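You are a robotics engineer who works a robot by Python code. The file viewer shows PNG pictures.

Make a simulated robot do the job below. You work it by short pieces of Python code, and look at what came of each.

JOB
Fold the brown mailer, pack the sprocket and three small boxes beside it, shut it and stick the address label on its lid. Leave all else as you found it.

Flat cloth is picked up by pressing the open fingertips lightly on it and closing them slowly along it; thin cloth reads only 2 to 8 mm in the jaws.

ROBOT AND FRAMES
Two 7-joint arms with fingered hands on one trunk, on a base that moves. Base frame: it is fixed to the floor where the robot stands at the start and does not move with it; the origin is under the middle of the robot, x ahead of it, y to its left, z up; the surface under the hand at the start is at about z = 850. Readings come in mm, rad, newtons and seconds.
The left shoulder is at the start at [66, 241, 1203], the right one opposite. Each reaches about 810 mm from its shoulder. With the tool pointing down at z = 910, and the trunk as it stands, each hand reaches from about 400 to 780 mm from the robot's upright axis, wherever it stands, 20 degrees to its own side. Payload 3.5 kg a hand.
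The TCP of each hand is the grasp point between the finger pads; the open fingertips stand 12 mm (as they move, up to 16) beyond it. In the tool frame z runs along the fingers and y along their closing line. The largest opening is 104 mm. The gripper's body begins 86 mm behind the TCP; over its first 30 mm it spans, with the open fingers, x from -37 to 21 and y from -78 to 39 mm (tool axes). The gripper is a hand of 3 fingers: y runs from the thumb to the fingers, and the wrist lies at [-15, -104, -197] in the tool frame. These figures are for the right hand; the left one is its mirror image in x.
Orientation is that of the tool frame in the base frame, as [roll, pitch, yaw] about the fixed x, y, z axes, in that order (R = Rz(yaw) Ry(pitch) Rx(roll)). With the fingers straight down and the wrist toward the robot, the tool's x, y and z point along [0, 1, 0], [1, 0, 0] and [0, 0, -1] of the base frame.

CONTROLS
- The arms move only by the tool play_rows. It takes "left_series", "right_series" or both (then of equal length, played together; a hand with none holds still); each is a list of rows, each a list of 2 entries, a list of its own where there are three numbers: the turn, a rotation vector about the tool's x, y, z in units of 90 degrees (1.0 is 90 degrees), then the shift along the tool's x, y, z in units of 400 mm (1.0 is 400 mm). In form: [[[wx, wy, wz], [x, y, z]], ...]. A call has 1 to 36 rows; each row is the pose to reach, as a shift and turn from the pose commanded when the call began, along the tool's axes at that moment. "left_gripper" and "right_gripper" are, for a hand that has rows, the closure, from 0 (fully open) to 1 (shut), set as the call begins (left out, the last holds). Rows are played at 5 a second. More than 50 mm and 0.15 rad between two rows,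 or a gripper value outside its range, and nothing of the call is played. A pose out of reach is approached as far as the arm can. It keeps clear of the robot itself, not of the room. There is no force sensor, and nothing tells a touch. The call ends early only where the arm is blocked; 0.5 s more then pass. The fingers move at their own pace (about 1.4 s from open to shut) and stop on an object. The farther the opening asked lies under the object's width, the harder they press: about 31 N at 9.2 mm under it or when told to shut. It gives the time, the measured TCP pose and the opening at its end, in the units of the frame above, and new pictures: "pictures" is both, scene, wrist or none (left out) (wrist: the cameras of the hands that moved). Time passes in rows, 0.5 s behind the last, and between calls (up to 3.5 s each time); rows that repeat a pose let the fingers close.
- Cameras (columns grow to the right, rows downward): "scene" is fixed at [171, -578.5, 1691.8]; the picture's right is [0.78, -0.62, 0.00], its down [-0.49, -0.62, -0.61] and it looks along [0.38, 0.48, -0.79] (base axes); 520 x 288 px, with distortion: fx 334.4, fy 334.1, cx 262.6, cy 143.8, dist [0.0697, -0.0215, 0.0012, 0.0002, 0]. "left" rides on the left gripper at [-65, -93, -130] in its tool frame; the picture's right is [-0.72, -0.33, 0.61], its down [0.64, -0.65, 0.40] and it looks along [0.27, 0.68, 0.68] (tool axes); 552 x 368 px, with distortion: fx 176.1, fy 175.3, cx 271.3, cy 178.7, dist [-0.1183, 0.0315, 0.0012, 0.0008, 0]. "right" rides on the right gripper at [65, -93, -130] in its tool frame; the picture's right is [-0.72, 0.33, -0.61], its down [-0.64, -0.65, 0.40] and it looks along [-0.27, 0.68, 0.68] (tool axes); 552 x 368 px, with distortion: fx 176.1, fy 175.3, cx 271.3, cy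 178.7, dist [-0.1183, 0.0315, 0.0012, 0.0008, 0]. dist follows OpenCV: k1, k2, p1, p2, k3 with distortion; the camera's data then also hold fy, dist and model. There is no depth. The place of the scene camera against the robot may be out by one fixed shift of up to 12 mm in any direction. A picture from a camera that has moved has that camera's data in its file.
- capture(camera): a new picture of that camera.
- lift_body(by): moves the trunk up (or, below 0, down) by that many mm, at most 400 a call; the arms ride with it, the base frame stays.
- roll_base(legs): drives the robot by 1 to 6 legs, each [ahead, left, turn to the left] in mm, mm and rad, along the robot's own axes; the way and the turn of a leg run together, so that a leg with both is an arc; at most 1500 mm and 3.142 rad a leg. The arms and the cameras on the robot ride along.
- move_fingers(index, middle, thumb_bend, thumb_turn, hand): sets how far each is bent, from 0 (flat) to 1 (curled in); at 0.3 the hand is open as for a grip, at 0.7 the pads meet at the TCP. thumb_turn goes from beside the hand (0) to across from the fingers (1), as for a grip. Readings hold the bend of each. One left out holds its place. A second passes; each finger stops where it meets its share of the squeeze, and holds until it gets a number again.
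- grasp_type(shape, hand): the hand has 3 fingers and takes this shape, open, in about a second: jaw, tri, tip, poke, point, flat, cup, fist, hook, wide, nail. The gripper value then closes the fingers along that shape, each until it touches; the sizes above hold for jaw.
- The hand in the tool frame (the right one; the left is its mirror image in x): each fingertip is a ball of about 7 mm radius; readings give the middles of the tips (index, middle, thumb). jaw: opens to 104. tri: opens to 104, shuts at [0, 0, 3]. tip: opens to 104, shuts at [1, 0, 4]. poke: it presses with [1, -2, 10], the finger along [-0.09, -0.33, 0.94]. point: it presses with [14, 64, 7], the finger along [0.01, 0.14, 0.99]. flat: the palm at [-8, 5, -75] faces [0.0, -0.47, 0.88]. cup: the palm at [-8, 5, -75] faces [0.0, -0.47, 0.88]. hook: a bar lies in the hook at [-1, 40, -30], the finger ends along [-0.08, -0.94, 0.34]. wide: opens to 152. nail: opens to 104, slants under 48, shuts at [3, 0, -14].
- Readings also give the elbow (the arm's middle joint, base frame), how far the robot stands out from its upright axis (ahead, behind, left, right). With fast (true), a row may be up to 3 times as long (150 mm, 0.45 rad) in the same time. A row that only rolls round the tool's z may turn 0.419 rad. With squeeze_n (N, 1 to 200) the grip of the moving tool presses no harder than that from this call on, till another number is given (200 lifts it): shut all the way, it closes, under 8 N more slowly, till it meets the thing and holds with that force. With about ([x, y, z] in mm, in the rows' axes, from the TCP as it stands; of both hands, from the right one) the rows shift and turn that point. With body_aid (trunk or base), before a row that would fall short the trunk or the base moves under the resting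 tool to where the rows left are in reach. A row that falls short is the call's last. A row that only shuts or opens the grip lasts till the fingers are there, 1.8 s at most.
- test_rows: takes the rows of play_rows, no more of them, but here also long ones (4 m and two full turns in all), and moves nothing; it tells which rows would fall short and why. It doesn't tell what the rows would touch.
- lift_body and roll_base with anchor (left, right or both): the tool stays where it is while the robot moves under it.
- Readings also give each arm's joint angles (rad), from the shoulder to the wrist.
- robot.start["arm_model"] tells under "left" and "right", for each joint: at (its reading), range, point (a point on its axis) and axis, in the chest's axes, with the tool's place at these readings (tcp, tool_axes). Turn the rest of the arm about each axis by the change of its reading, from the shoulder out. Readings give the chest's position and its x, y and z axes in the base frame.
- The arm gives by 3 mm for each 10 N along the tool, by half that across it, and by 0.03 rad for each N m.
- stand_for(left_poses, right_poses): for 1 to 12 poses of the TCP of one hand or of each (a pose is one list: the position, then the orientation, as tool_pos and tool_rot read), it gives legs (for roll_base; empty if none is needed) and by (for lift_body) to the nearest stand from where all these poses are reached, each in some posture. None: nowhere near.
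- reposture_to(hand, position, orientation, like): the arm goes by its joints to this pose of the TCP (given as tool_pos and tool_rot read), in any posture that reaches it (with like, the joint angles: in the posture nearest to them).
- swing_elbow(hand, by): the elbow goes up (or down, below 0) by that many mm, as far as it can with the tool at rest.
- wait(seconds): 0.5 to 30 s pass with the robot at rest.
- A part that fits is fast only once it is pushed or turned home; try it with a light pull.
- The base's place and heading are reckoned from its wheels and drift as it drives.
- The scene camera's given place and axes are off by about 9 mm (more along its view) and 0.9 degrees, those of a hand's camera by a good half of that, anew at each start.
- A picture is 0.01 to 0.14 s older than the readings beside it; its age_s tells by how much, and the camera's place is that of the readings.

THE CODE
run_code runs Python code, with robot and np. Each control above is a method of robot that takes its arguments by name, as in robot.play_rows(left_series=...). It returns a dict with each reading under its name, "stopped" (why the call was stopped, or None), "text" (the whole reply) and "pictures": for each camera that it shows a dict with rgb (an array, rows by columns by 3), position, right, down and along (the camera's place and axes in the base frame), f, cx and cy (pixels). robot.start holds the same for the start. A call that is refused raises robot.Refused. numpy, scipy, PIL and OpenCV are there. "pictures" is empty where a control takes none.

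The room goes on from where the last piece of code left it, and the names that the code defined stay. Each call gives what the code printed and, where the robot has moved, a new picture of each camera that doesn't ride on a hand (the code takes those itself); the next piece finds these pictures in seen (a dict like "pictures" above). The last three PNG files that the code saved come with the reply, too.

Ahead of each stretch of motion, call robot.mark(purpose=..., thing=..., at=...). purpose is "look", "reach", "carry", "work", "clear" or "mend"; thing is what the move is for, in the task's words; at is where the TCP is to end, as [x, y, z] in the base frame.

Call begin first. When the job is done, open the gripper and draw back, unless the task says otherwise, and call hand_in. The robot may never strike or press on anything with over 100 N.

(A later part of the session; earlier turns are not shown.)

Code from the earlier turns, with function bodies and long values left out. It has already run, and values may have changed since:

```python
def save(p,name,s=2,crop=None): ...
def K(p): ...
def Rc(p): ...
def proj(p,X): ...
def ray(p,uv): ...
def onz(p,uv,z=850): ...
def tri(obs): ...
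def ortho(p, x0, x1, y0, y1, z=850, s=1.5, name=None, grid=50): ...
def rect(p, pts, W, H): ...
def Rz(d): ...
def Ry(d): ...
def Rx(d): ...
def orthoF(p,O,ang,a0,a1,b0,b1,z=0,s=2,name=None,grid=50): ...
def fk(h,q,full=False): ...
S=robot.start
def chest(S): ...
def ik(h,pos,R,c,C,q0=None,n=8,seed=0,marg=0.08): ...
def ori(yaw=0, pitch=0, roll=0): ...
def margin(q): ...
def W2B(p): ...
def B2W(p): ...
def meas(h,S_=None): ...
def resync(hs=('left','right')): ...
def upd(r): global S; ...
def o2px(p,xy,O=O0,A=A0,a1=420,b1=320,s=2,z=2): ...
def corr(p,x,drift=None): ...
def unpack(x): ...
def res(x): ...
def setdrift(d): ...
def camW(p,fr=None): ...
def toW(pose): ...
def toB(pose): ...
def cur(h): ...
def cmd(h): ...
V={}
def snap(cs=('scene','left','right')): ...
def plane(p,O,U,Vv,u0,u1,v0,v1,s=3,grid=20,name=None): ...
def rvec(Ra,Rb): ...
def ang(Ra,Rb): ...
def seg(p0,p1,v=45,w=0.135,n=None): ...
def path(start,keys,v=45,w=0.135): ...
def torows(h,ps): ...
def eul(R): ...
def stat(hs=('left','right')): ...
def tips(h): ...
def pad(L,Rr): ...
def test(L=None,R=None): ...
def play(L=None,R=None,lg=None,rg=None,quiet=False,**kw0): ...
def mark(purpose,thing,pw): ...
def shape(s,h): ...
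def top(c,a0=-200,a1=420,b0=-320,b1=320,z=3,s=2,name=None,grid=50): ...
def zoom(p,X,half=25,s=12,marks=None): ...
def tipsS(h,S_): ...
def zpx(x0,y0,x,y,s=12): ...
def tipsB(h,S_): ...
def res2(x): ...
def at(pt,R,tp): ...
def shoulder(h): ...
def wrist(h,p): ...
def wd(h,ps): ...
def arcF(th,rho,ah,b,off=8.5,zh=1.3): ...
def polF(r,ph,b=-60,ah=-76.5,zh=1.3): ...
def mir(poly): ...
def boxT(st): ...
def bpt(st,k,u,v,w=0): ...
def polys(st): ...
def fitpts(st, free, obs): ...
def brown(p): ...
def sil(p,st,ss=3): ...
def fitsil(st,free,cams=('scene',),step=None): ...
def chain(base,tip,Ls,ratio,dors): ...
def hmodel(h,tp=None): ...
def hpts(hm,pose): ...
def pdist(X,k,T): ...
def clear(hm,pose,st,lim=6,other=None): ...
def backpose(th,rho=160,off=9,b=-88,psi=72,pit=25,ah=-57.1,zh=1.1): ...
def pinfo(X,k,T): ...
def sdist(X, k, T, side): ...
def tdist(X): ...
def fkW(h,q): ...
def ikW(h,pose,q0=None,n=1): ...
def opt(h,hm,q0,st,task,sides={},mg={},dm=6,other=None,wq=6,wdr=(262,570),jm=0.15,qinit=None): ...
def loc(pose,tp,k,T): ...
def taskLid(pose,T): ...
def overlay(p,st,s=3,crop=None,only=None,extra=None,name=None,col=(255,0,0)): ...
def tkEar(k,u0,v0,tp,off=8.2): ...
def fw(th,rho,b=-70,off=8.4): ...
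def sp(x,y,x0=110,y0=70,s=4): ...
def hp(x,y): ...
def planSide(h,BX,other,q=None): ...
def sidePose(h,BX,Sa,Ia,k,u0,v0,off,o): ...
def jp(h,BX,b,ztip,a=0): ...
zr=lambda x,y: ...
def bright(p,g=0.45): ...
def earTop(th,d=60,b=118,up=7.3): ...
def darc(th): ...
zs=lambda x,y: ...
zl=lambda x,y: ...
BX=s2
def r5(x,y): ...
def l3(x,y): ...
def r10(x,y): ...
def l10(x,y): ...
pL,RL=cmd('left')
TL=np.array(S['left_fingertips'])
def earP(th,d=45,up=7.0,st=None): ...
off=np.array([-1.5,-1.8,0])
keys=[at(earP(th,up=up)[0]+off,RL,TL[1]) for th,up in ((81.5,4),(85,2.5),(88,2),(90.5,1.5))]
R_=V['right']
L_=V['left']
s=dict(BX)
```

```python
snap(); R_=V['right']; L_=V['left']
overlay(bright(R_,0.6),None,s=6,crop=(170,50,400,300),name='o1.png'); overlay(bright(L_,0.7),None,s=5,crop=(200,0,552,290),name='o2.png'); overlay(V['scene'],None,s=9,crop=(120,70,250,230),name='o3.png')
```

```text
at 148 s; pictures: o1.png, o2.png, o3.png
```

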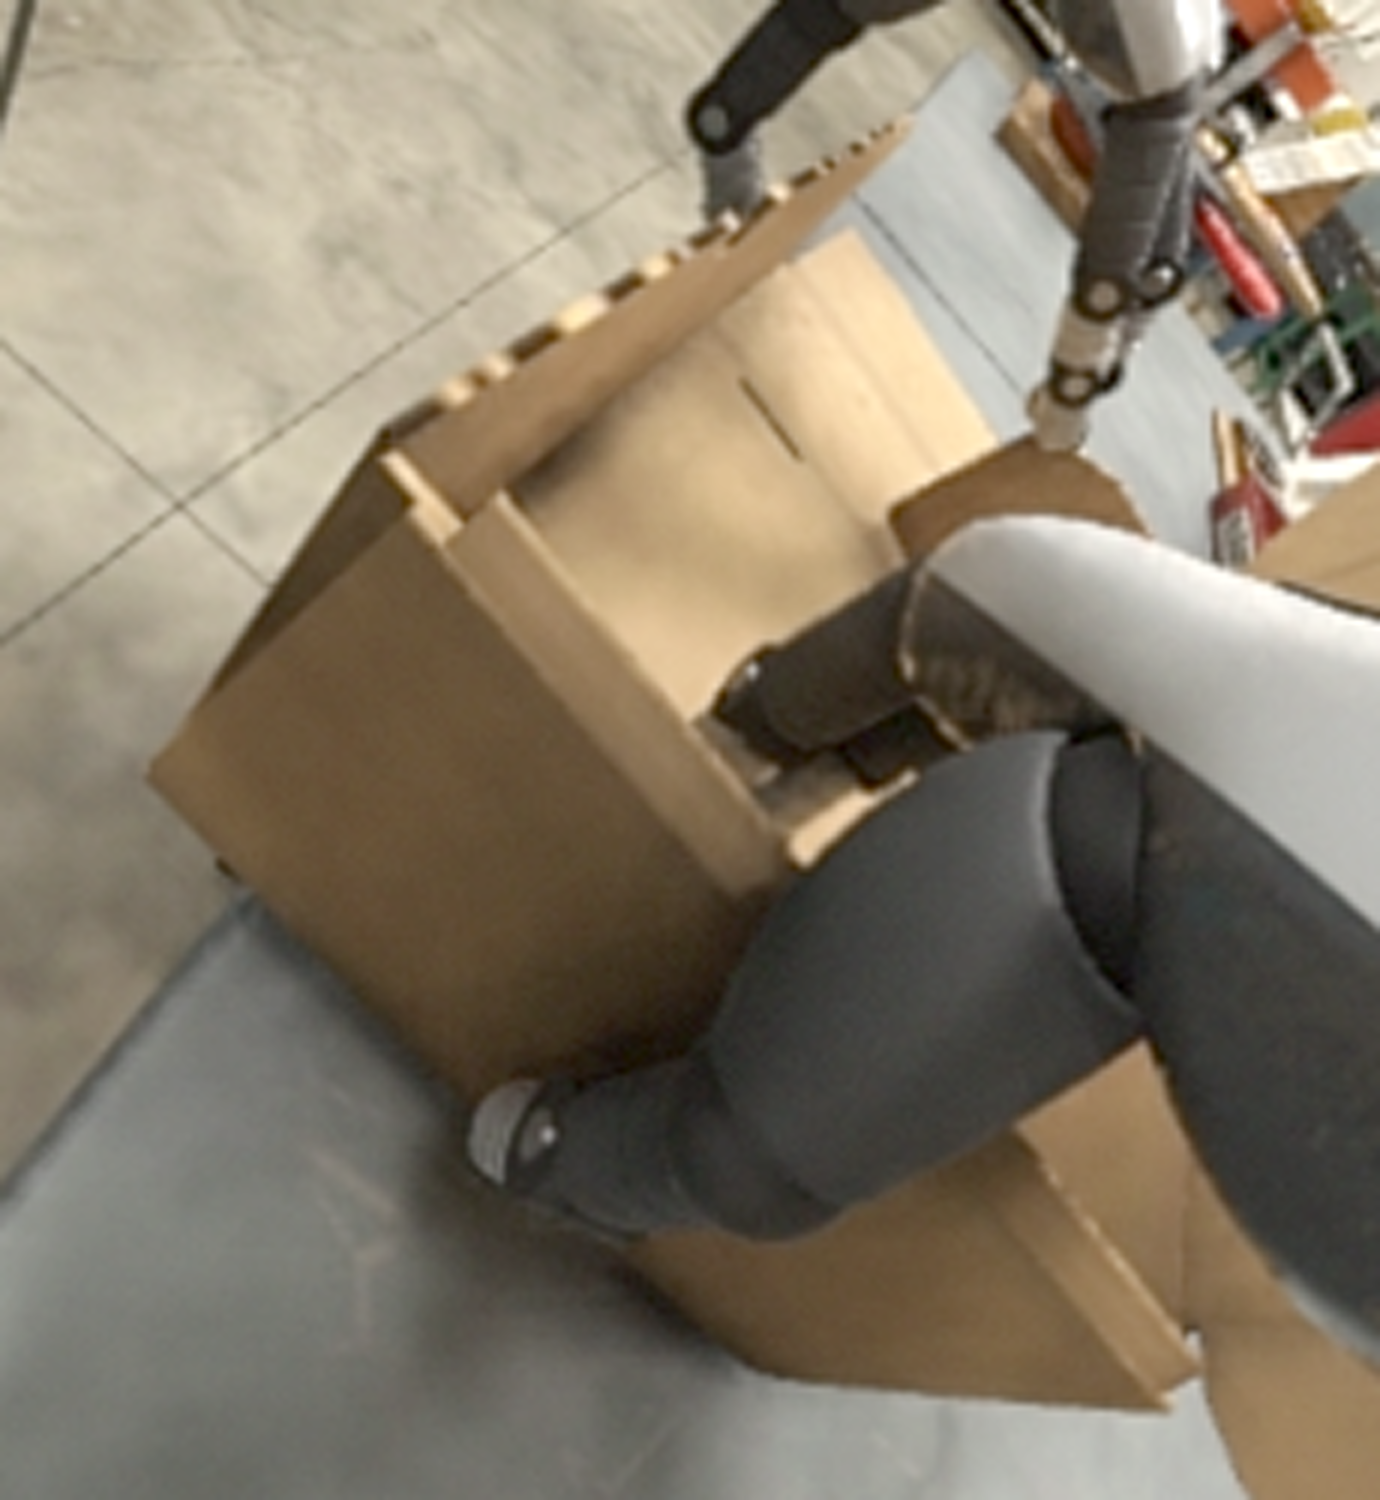

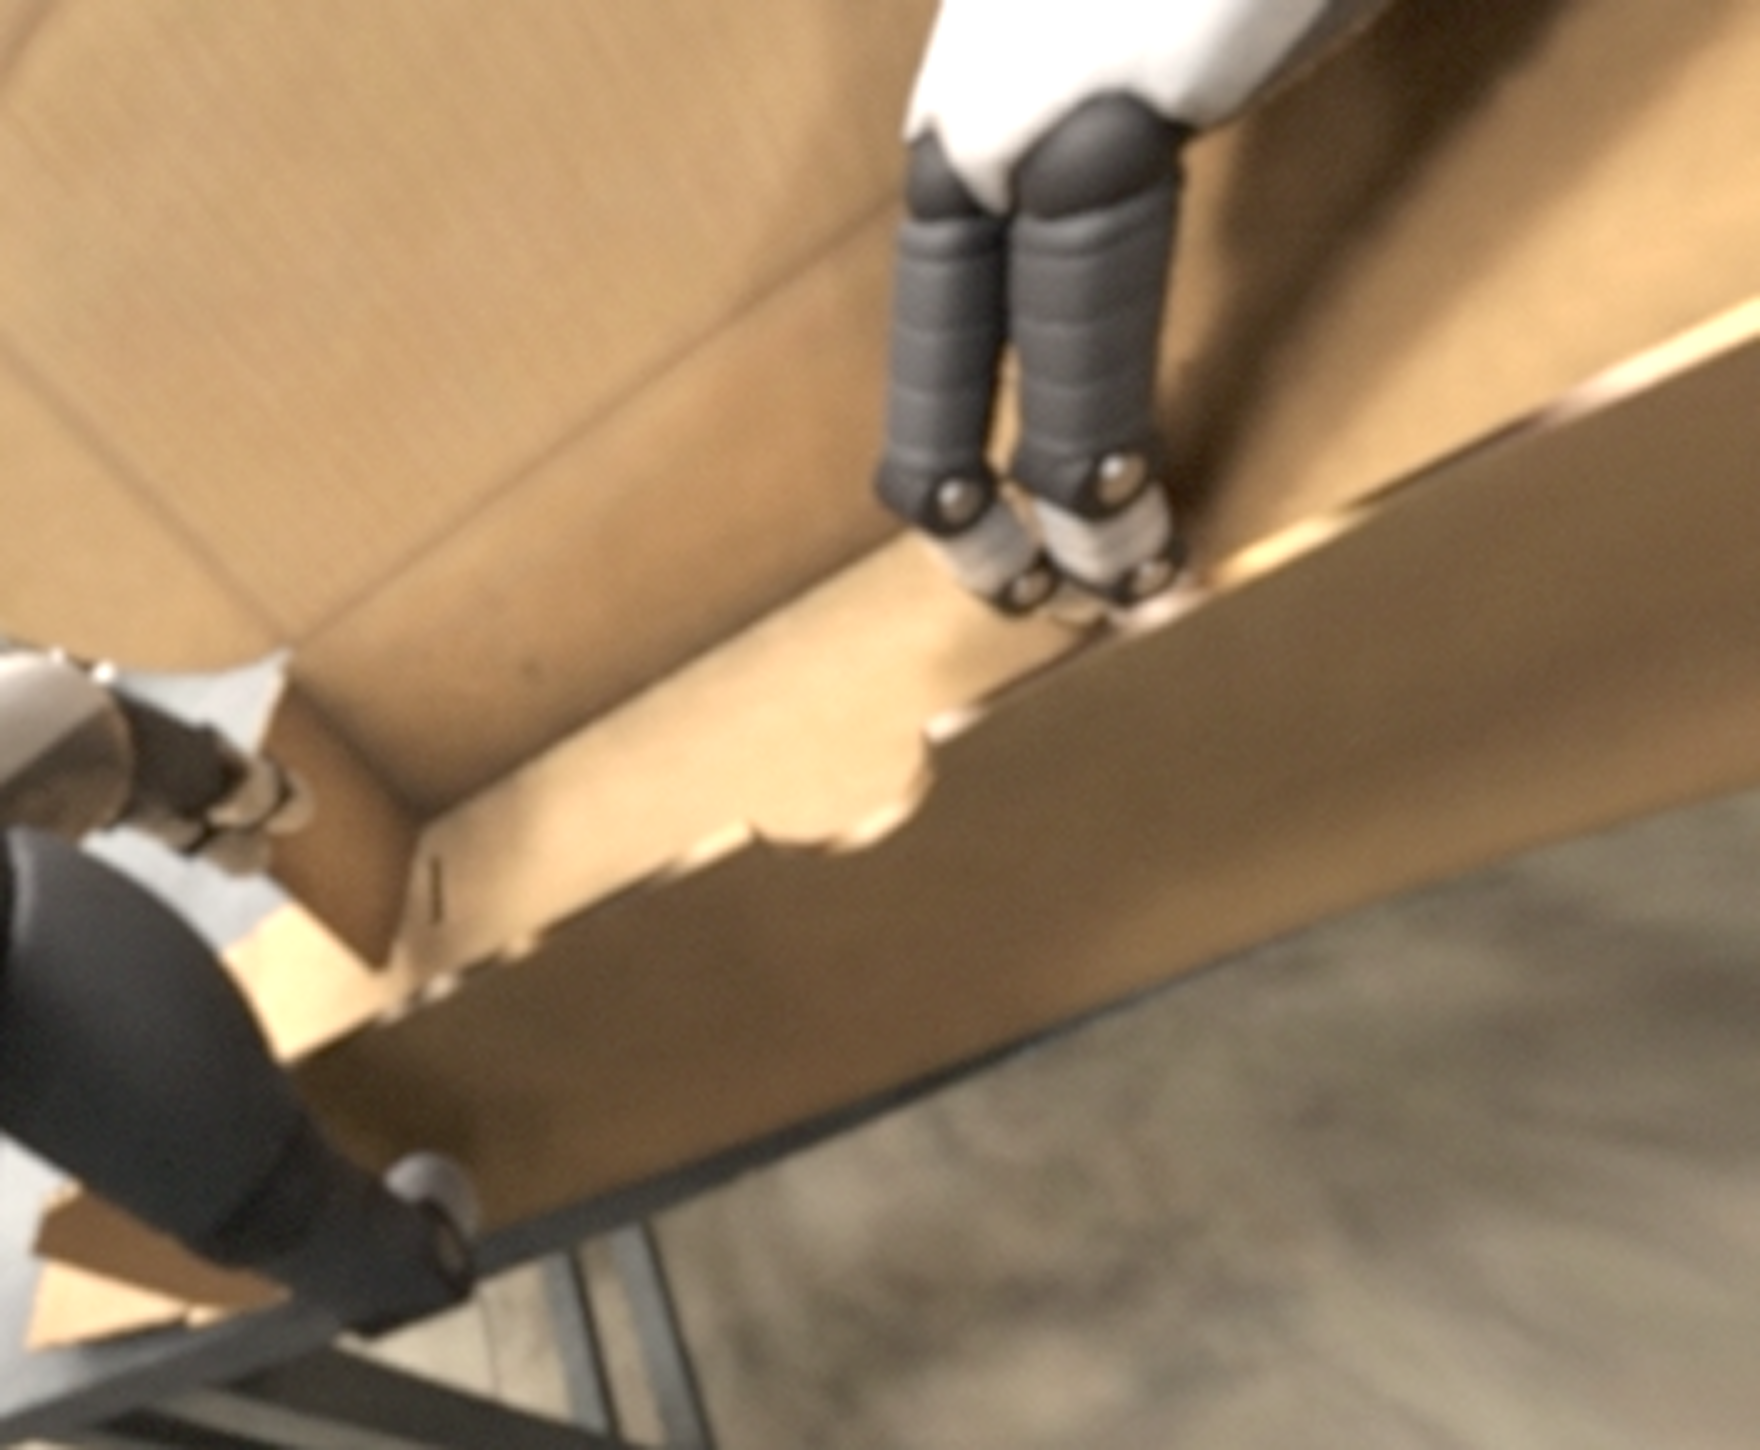

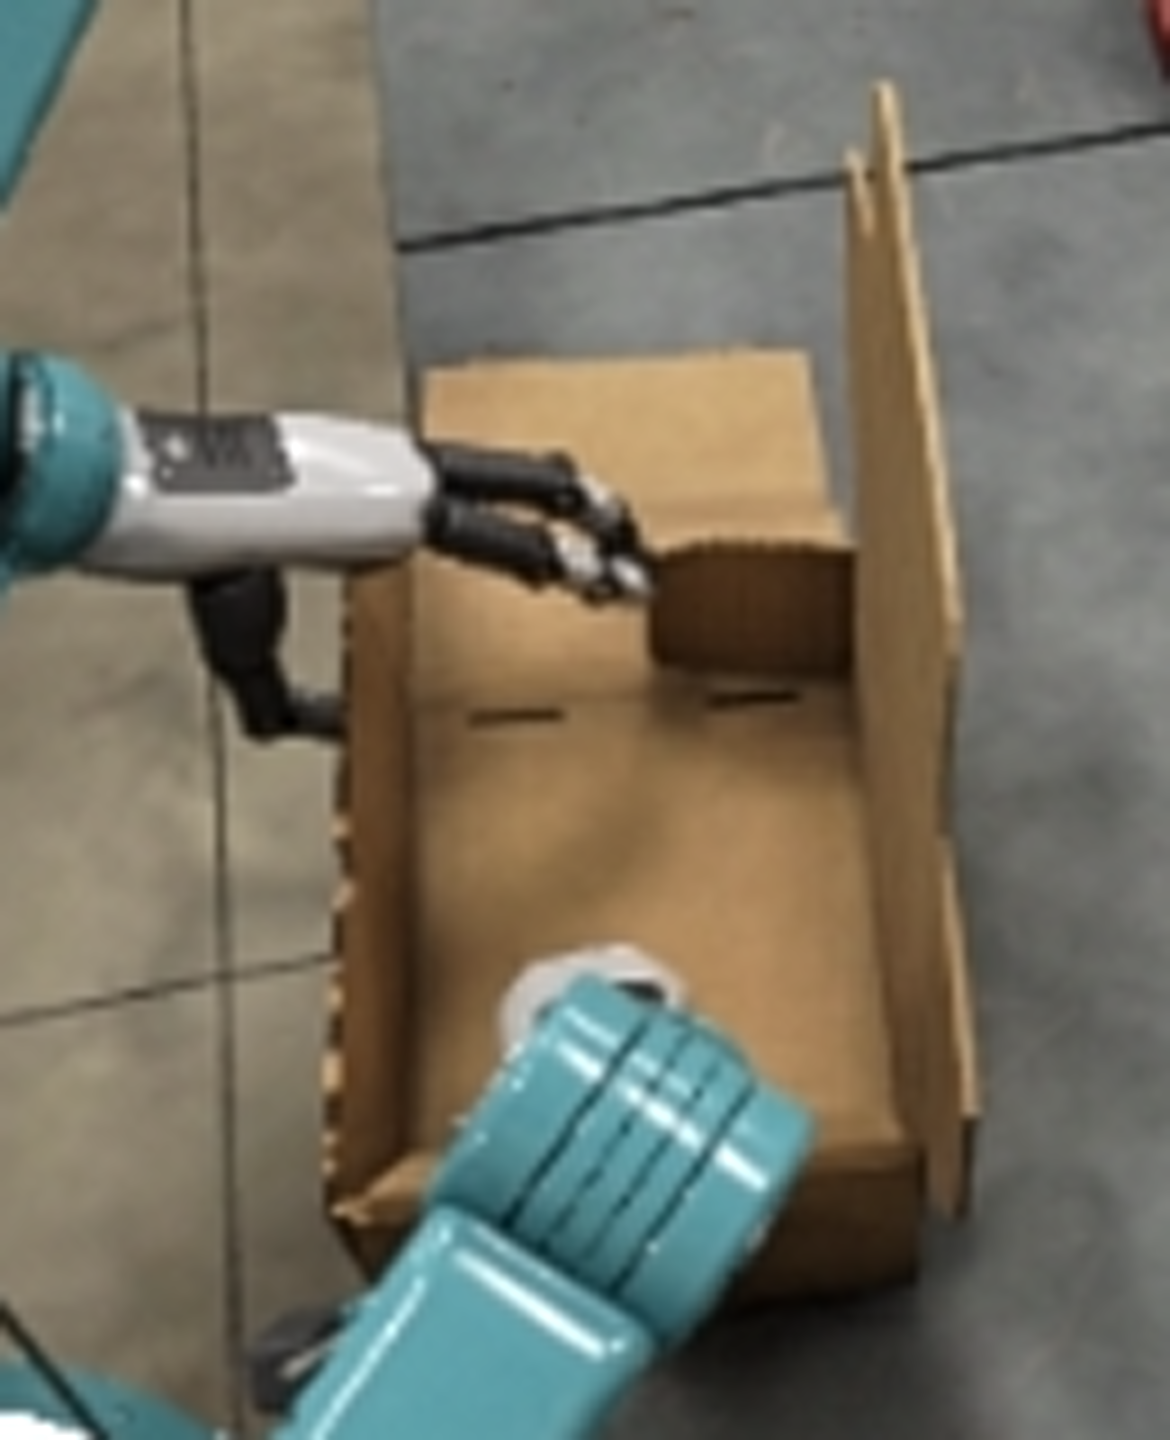

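```python
def r6(x,y): return sp(x,y,170,50,6)
def l5(x,y): return sp(x,y,200,0,5)
def s9(x,y): return sp(x,y,120,70,9)
C_=V['scene']
obsR=[(R_,'base',-77.5,-119,r6(148,773)),(R_,'base',77.5,-119,r6(752,1368)),(R_,'Sr',-77.5,-197,r6(408,510)),(R_,'Sr',77.5,-197,r6(1168,1410)),(R_,'Ir',-74,-205,r6(502,494)),(R_,'Ir',74,-205,r6(1200,1367)),(R_,'F',-154.6,-115.8,r6(383,447)),
      (R_,'base',-55,111.7,r6(742,378)),(R_,'base',-25,111.7,r6(800,458)),(R_,'Il',-70.5,280.3,r6(853,228)),(R_,'EFl',-149,165,r6(905,118)),(R_,'EBl',79,187,r6(888,513))]
obsL=[(L_,'EBl',79,187,l5(380,968)),(L_,'L',155,107,l5(292,650)),(L_,'base',55,111.7,l5(434,858)),(L_,'base',25,111.7,l5(436,920)),(L_,'Il',-70.5,280.3,l5(28,1347)),(L_,'EFl',-138,187,l5(34,1250)),(L_,'F',-154.6,15,l5(755,828)),(L_,'F',-154.6,-15,l5(930,738))]
obsC=[(C_,'base',-55,111.7,s9(470,718)),(C_,'base',-25,111.7,s9(563,712)),(C_,'base',25,111.7,s9(707,701)),(C_,'base',55,111.7,s9(798,694)),(C_,'Il',-70.5,280.3,s9(424,372)),(C_,'Il',70.5,280.3,s9(805,350)),(C_,'base',77.5,-119,s9(920,1282)),(C_,'F',-154.6,-115.8,s9(333,1212))]
fr=['a','b','yaw','z','tilt','roll','F','B','EBl','Sr','Pr']
s0=dict(BX); s0['yaw']=-6; s0['a']=-105
sR=fitpts(s0,fr,obsR)
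sA=fitpts(s0,fr,obsR+obsL)
sC=fitpts(s0,['a','b','yaw'],obsC)
overlay(bright(R_,0.6),sA,s=6,crop=(170,50,400,300),name='o1.png'); overlay(bright(L_,0.7),sA,s=3,name='o2.png'); overlay(V['scene'],sA,s=9,crop=(120,70,250,230),name='o3.png')
```

```text
{'a': -106.0, 'b': -20.5, 'yaw': -4.0, 'z': 7.4, 'tilt': -4.7, 'roll': -0.3, 'F': 83.9, 'B': 83.0, 'EBl': 88.2, 'Sr': 87.6, 'Pr': 38.2} res [-0.9 -0.   0.2  0.   0.3  1.3 -0.4 -0.4 -0.6 -0.3  0.6 -0.5  0.2 -0.7 -0.1  0.7 -0.2  0.3 -0.8 -0.1  1.9 -0.1  0.   0. ]
{'a': -105.0, 'b': -18.5, 'yaw': -4.1, 'z': 6.0, 'tilt': -4.1, 'roll': -0.3, 'F': 83.4, 'B': 85.1, 'EBl': 80.6, 'Sr': 87.2, 'Pr': 29.7} res [ 0.6  0.1  0.9 -1.2 -0.1  2.  -0.8 -2.1 -1.7  0.5  0.8 -1.  -0.3 -0.7 -0.2  1.4 -0.3  0.8 -1.   0.7  1.   0.5  0.1 -0.8  0.5  0.7  0.7 -0.9  0.6  0.1  0.8
  0.2  1.8 -0.2 -0.8 -1.2 -7.6  3.1  5.5 -4.2]
{'a': -105.9, 'b': -15.2, 'yaw': -3.6} res [ 1.   1.2  0.4  0.6  0.4 -0.3 -0.2 -0.8  0.8  1.6 -0.3 -0.8  0.6 -2.4 -2.3  1. ]
at 148 s; pictures: o1.png, o2.png, o3.png
```

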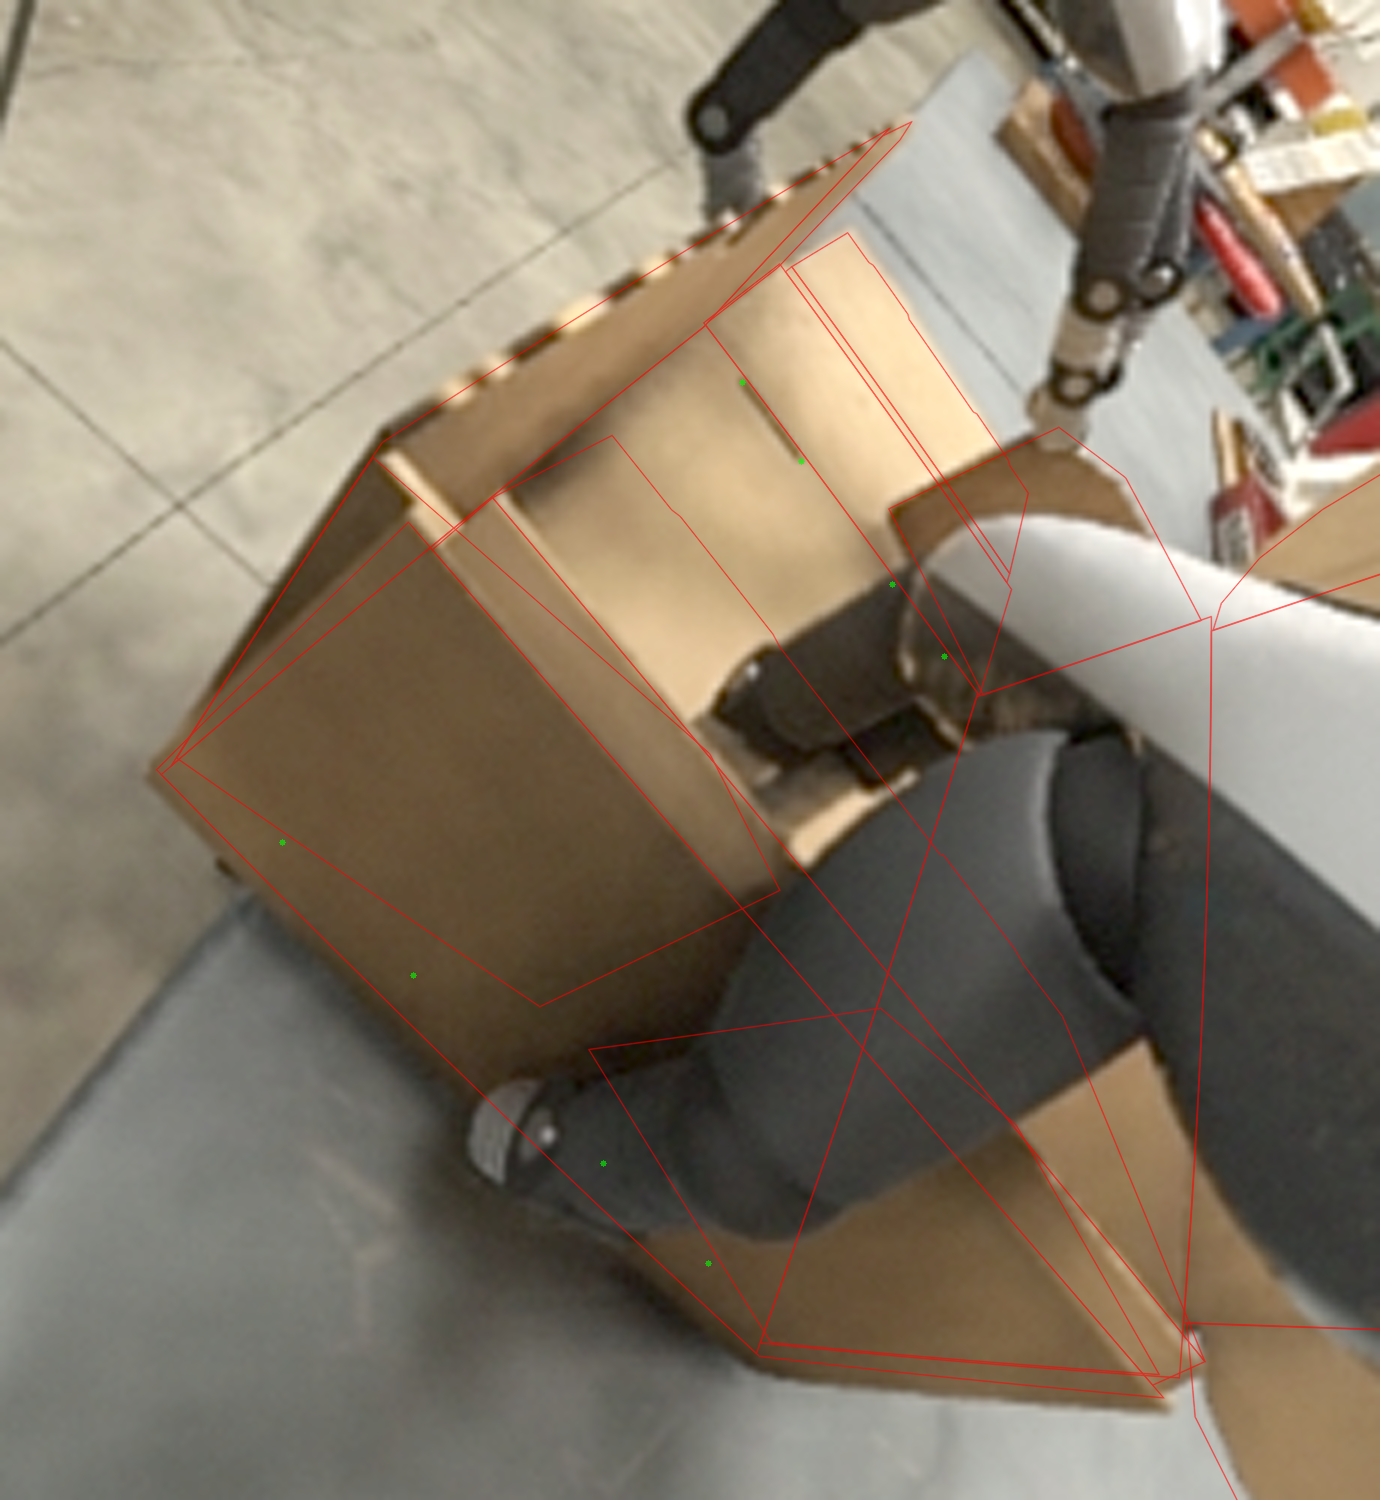

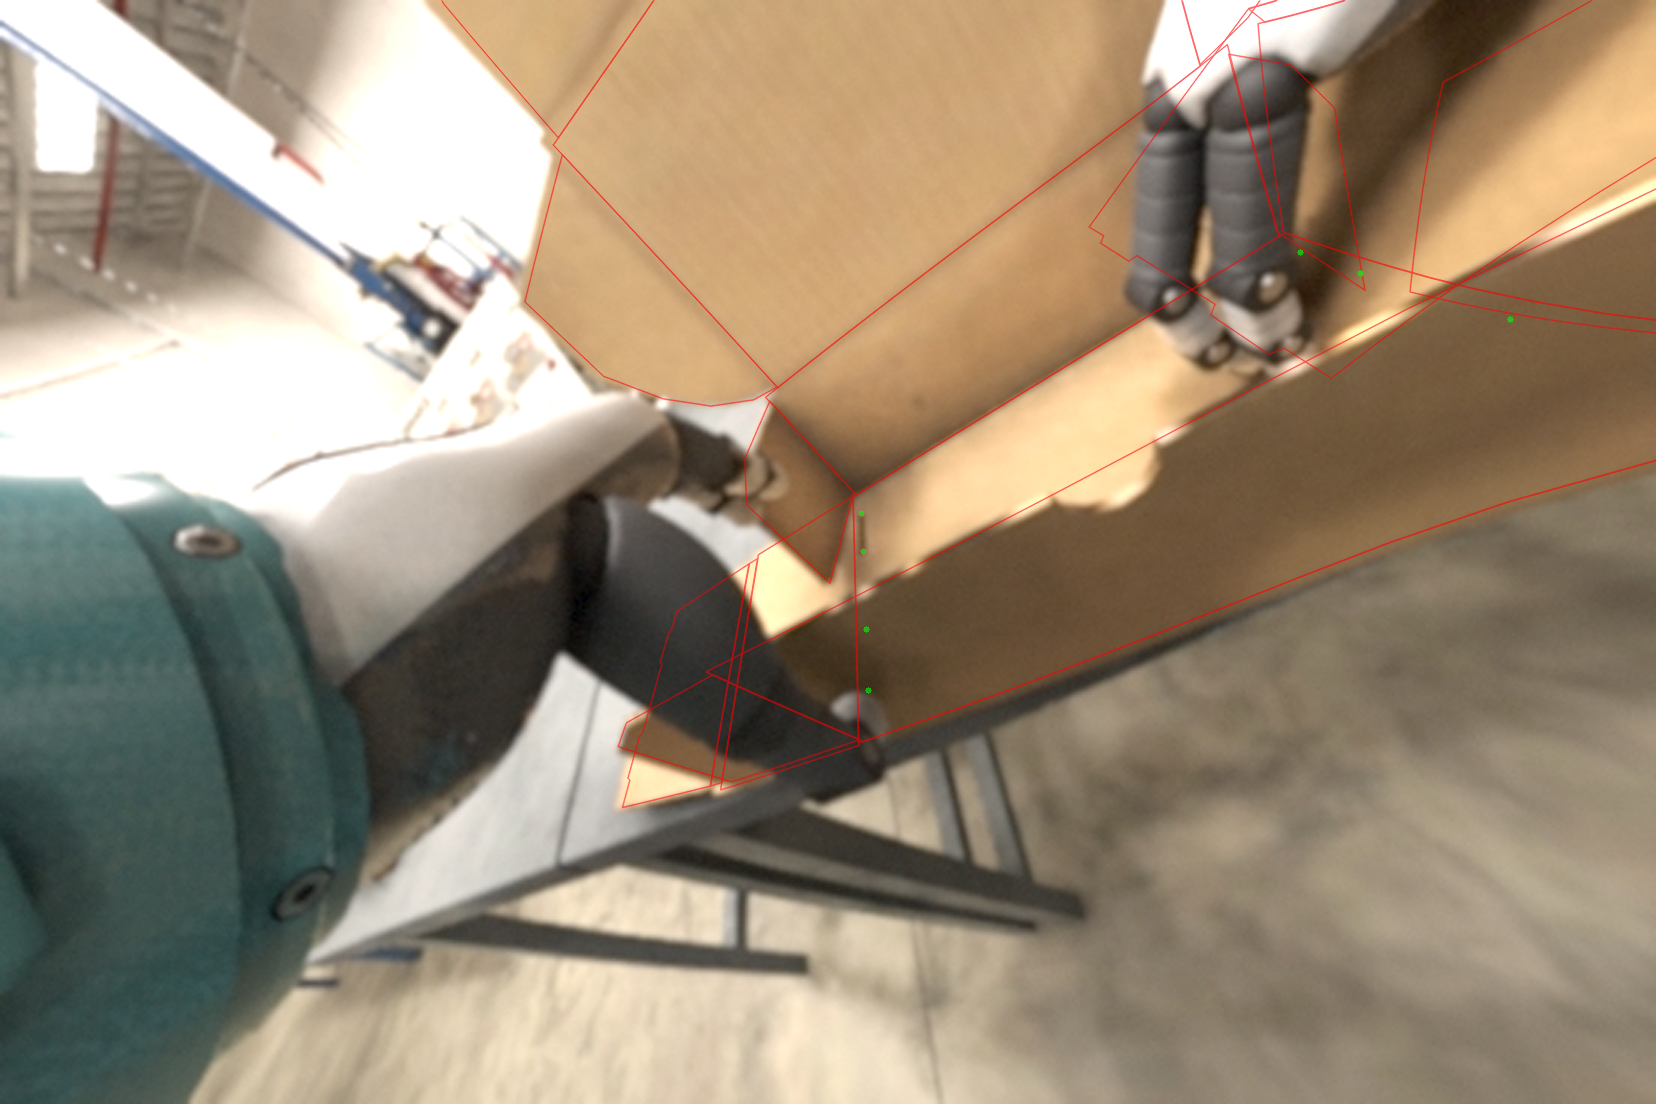

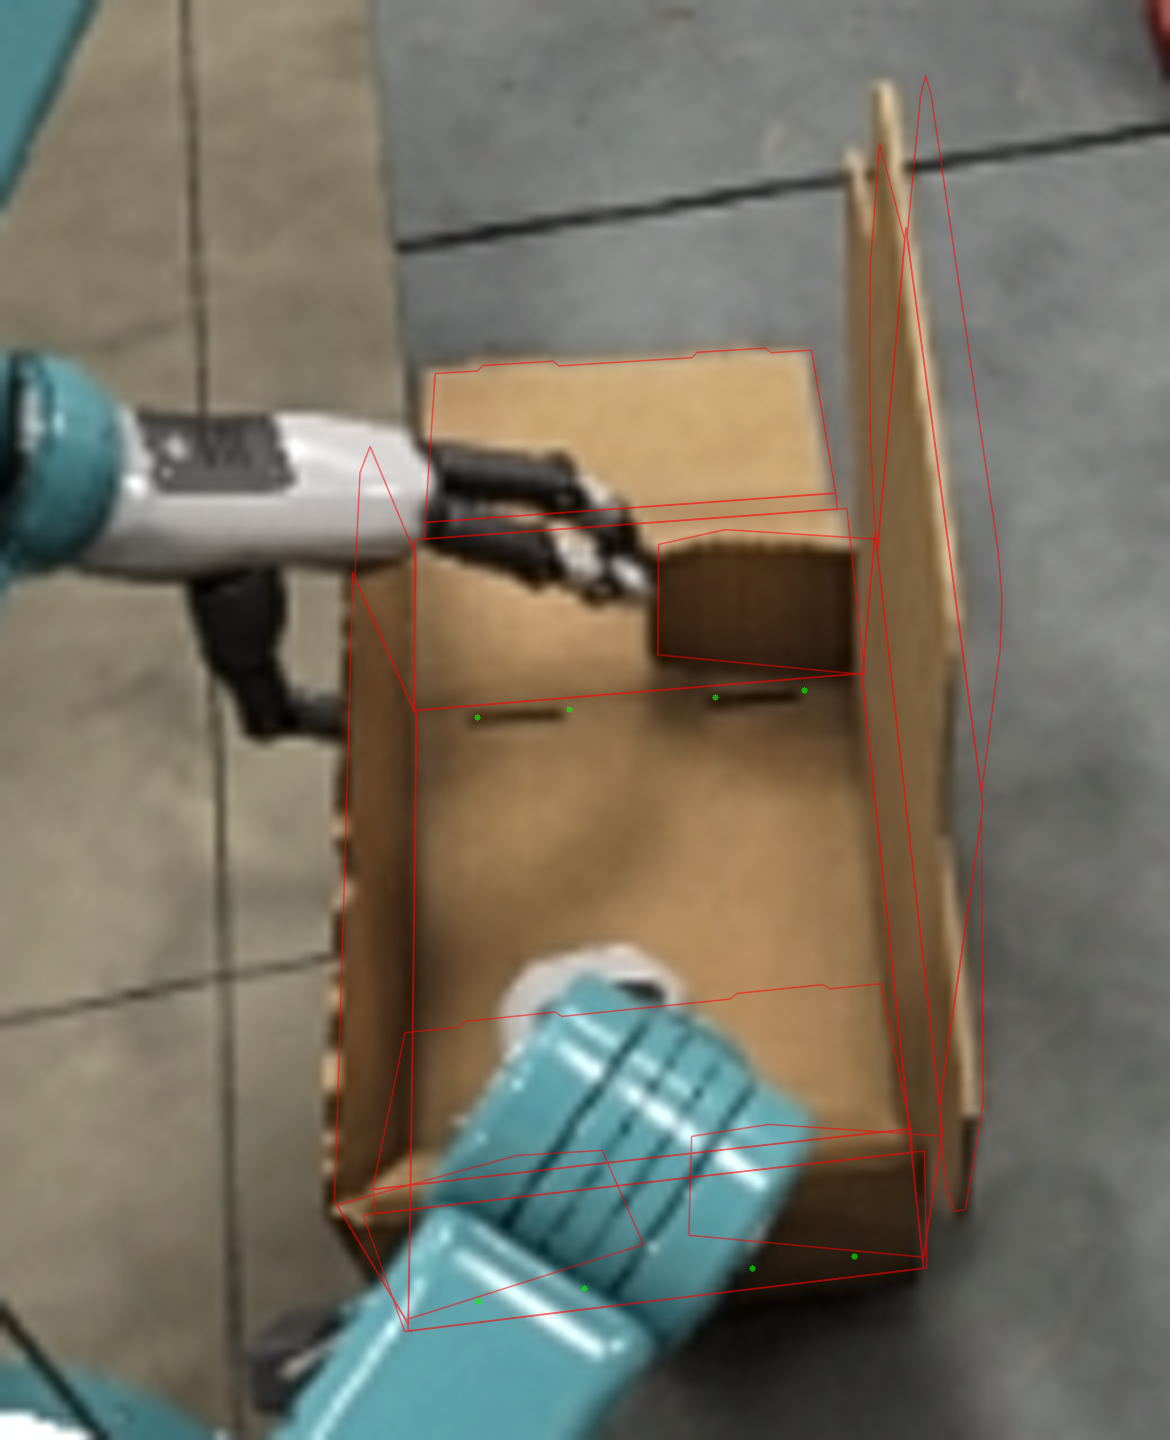

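```python
mark('mend','mailer: let it lie flat again',cur('left')[0])
upd(robot.move_fingers(thumb_bend=0.08,hand='left'))
stat(); print(S['left_bend'],S['right_bend'])
snap(); R_=V['right']; L_=V['left']
s=dict(BX); s.update(a=-105.5,b=-18.5,yaw=-4,F=83,B=83,EBl=83,Sr=88,Pr=55,Ir=90)
overlay(bright(R_,0.6),s,s=6,crop=(170,50,400,300),name='o1.png'); overlay(bright(L_,0.7),s,s=3,name='o2.png')
```

```text
left at [-160.5   76.9   64.5] [11.5 10.6 -0.6] dev [4.1 0.1 3.7] 0.9deg open 129.4 q [ 1.66  0.31 -2.    2.3   0.61 -1.82  2.28]
   tips [[-91.1, 83.8, 81.4], [-88.7, 106.2, 77.4], [-230.8, 66.7, 55.5]] tool [[-7.3, 71.3, -3.8], [14.2, 77.3, 1.1], [4.1, -71.3, -4.2]]
right at [-118.4 -118.1   32.1] [91.8 -1.9  0.1] dev [-0.1 -4.2 -2.9] 1.9deg open 44.0 q [ 0.89  0.61 -0.83  1.74  1.4  -1.4  -0.8 ]
   tips [[-124.4, -87.9, 25.4], [-106.9, -83.6, 23.7], [-117.3, -146.6, 28.3]] tool [[5.0, 30.6, 5.7], [-12.6, 34.4, 7.2], [-0.3, -28.4, 4.8]]
[0.2, 0.19, 0.18, 0.99] [0.51, 0.47, 0.55, 1.0]
at 150 s; pictures: scene, o1.png, o2.png
```

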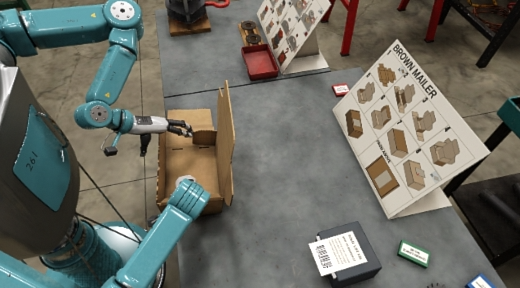

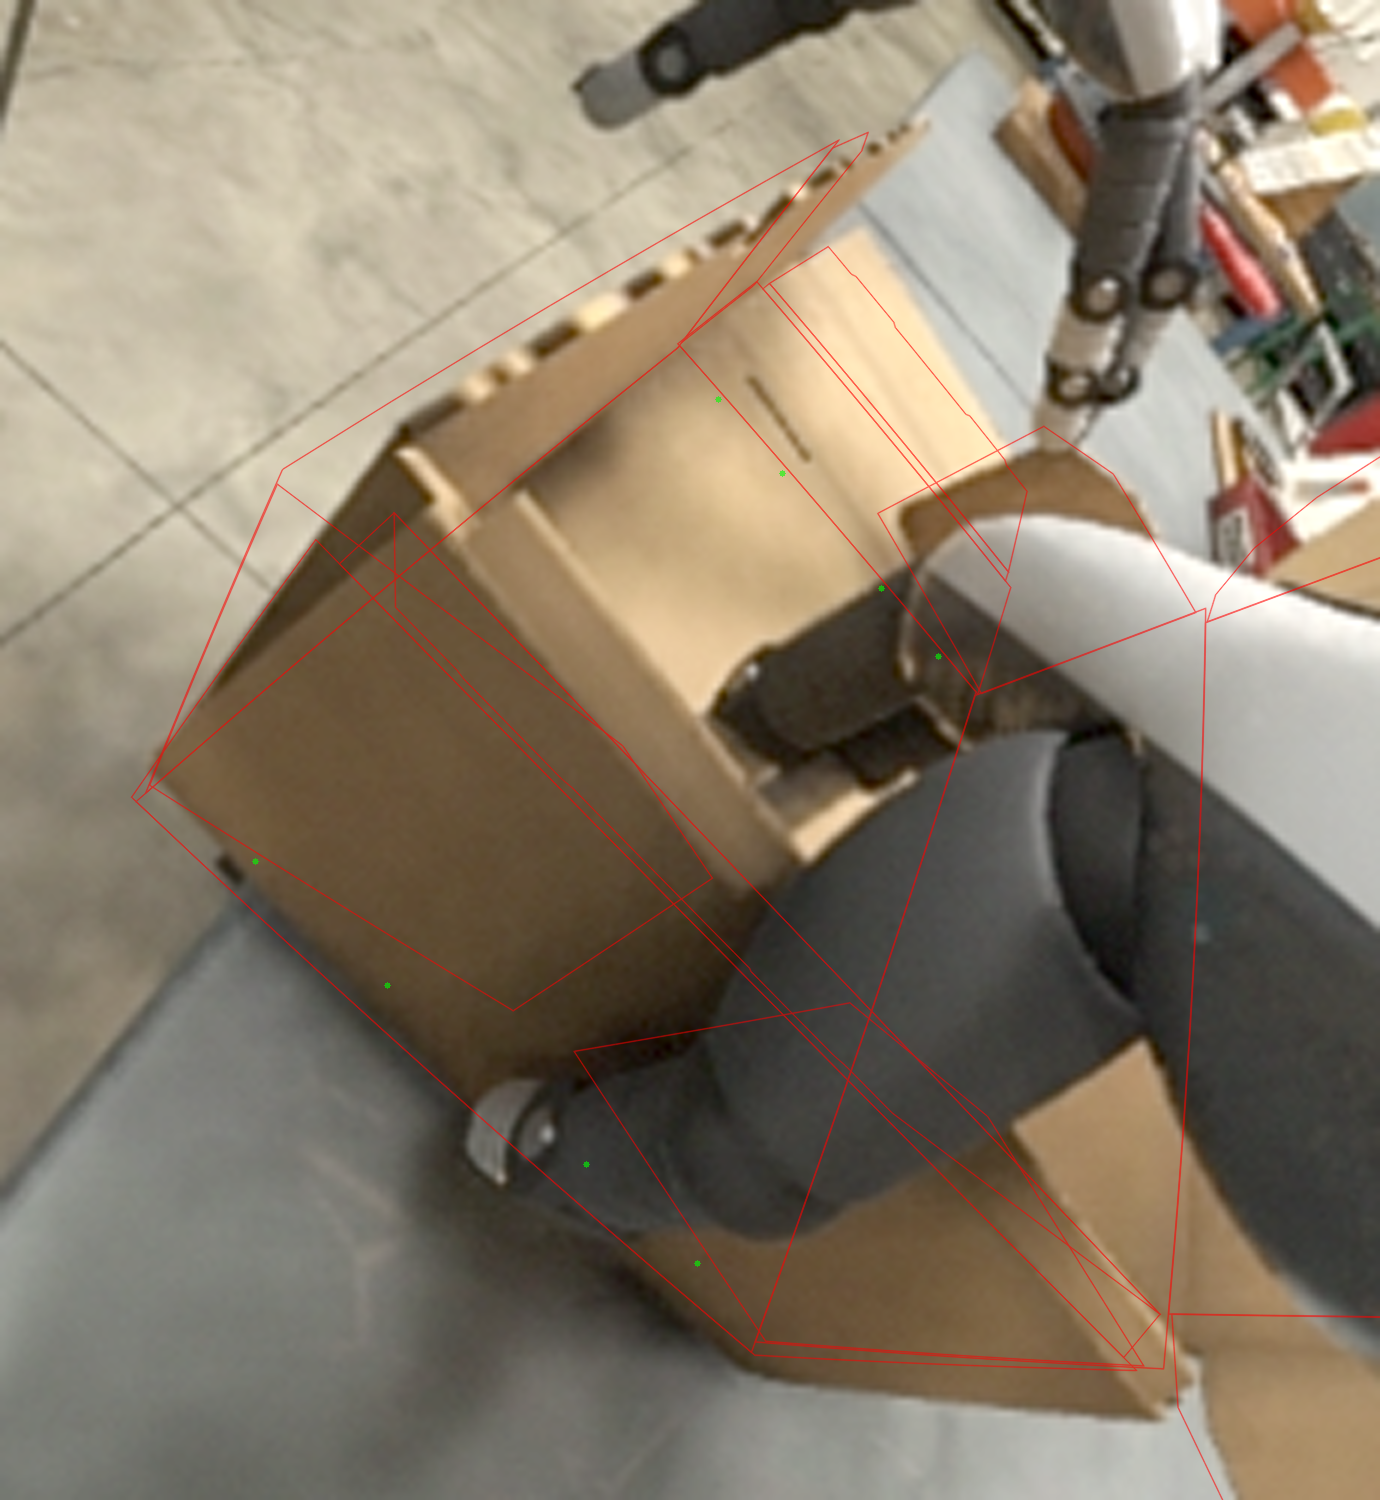

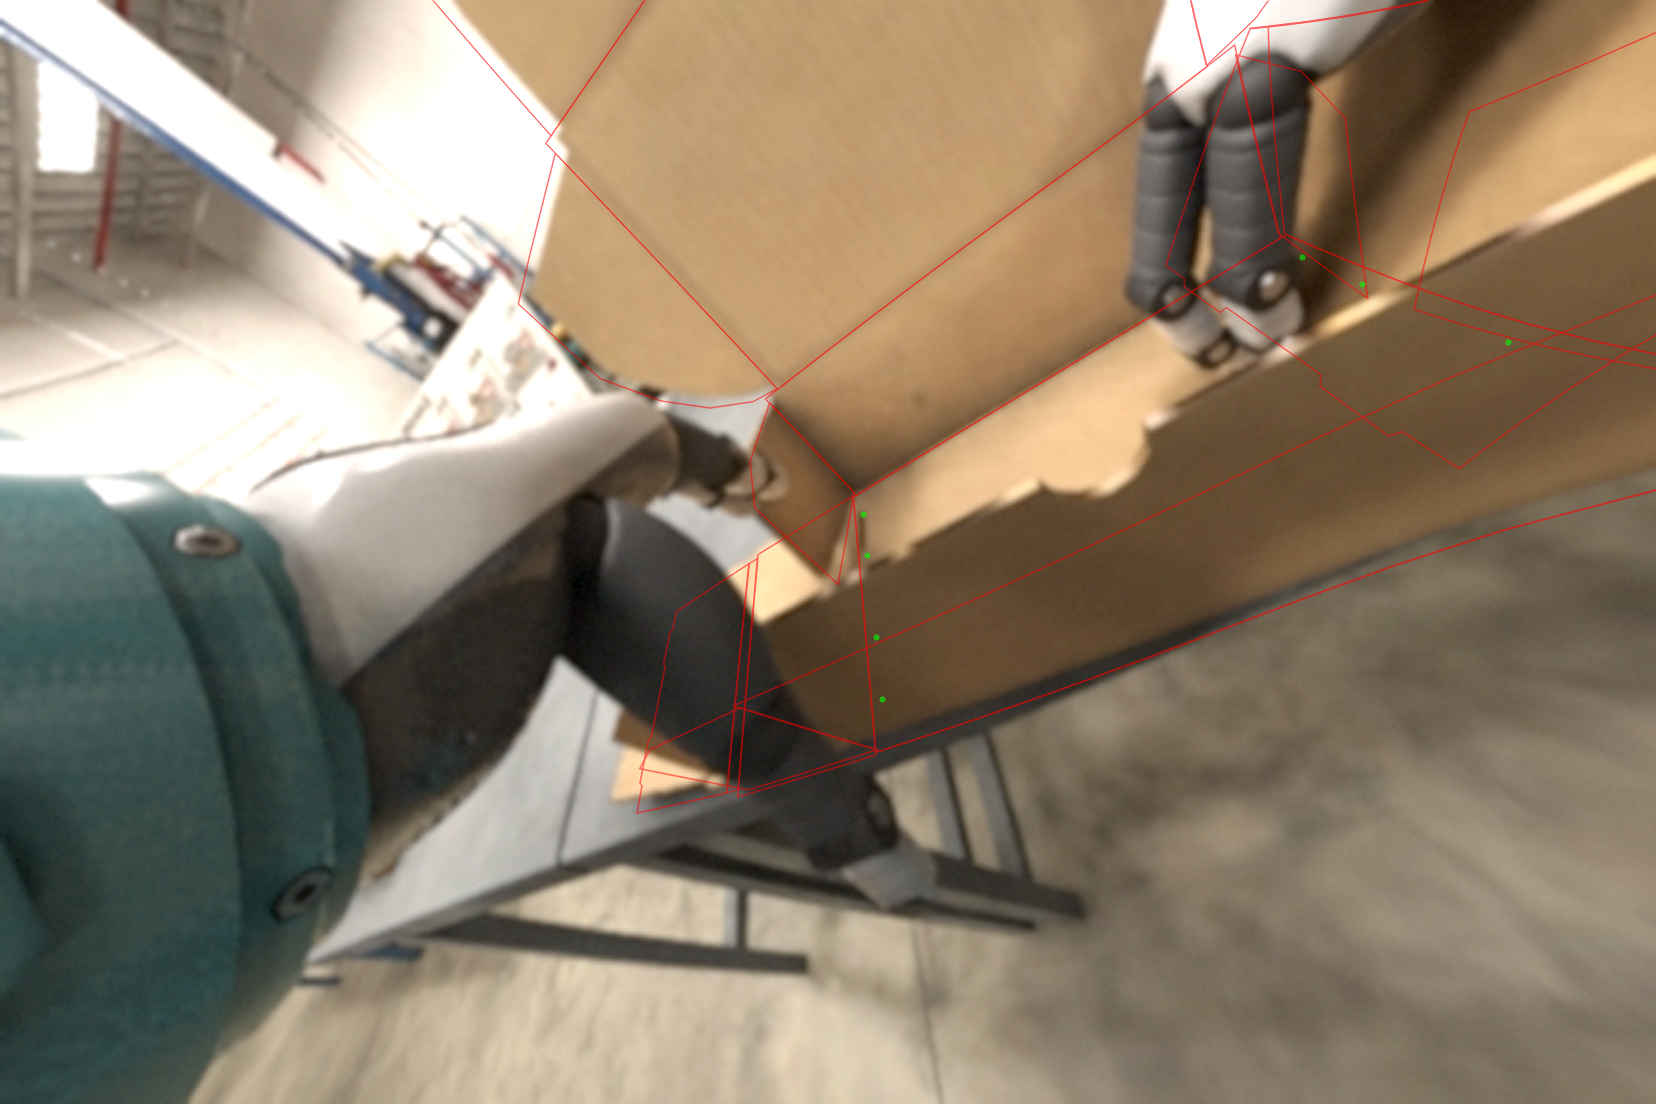

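```python
pR=np.array([-115,-110,66.]); RR=ori(86,0,0)
pL,RL=cmd('left')
mark('mend','mailer: let it lie flat again',pR)
Rp=path(cmd('right'),[(pR,RR)],v=8); Lp=path(cmd('left'),[(pL+[4,0,24],RL)],v=8)
play(L=Lp,R=Rp+[Rp[-1]],rg=0.42,squeeze_n=30)
snap(); R_=V['right']; L_=V['left']
overlay(bright(R_,0.6),s,s=6,crop=(150,50,380,300),name='o1.png'); overlay(bright(L_,0.7),s,s=3,name='o2.png')
```

```text
left at [-159.6   77.4   89.2] [11.5 10.3 -0.6] dev [1.  0.6 4.4] 0.7deg open 131.7 q [ 1.7   0.32 -1.94  2.33  0.68 -1.83  2.26]
   tips [[-90.1, 84.3, 105.8], [-87.6, 103.7, 101.6], [-231.1, 66.4, 81.2]] tool [[-7.3, 71.3, -3.8], [11.3, 76.8, 1.3], [3.5, -72.5, -5.1]]
right at [-114.7 -113.    62.9] [86.1 -1.6  0. ] dev [ 0.3 -3.  -3.1] 1.6deg open 62.4 q [ 0.92  0.62 -0.8   1.79  1.38 -1.41 -0.65]
   tips [[-117.8, -73.0, 57.8], [-101.9, -77.0, 57.3], [-117.8, -152.1, 61.1]] tool [[5.8, 39.8, 4.0], [-10.3, 36.9, 4.5], [0.4, -39.2, 2.9]]
at 152 s; pictures: scene, o1.png, o2.png
```

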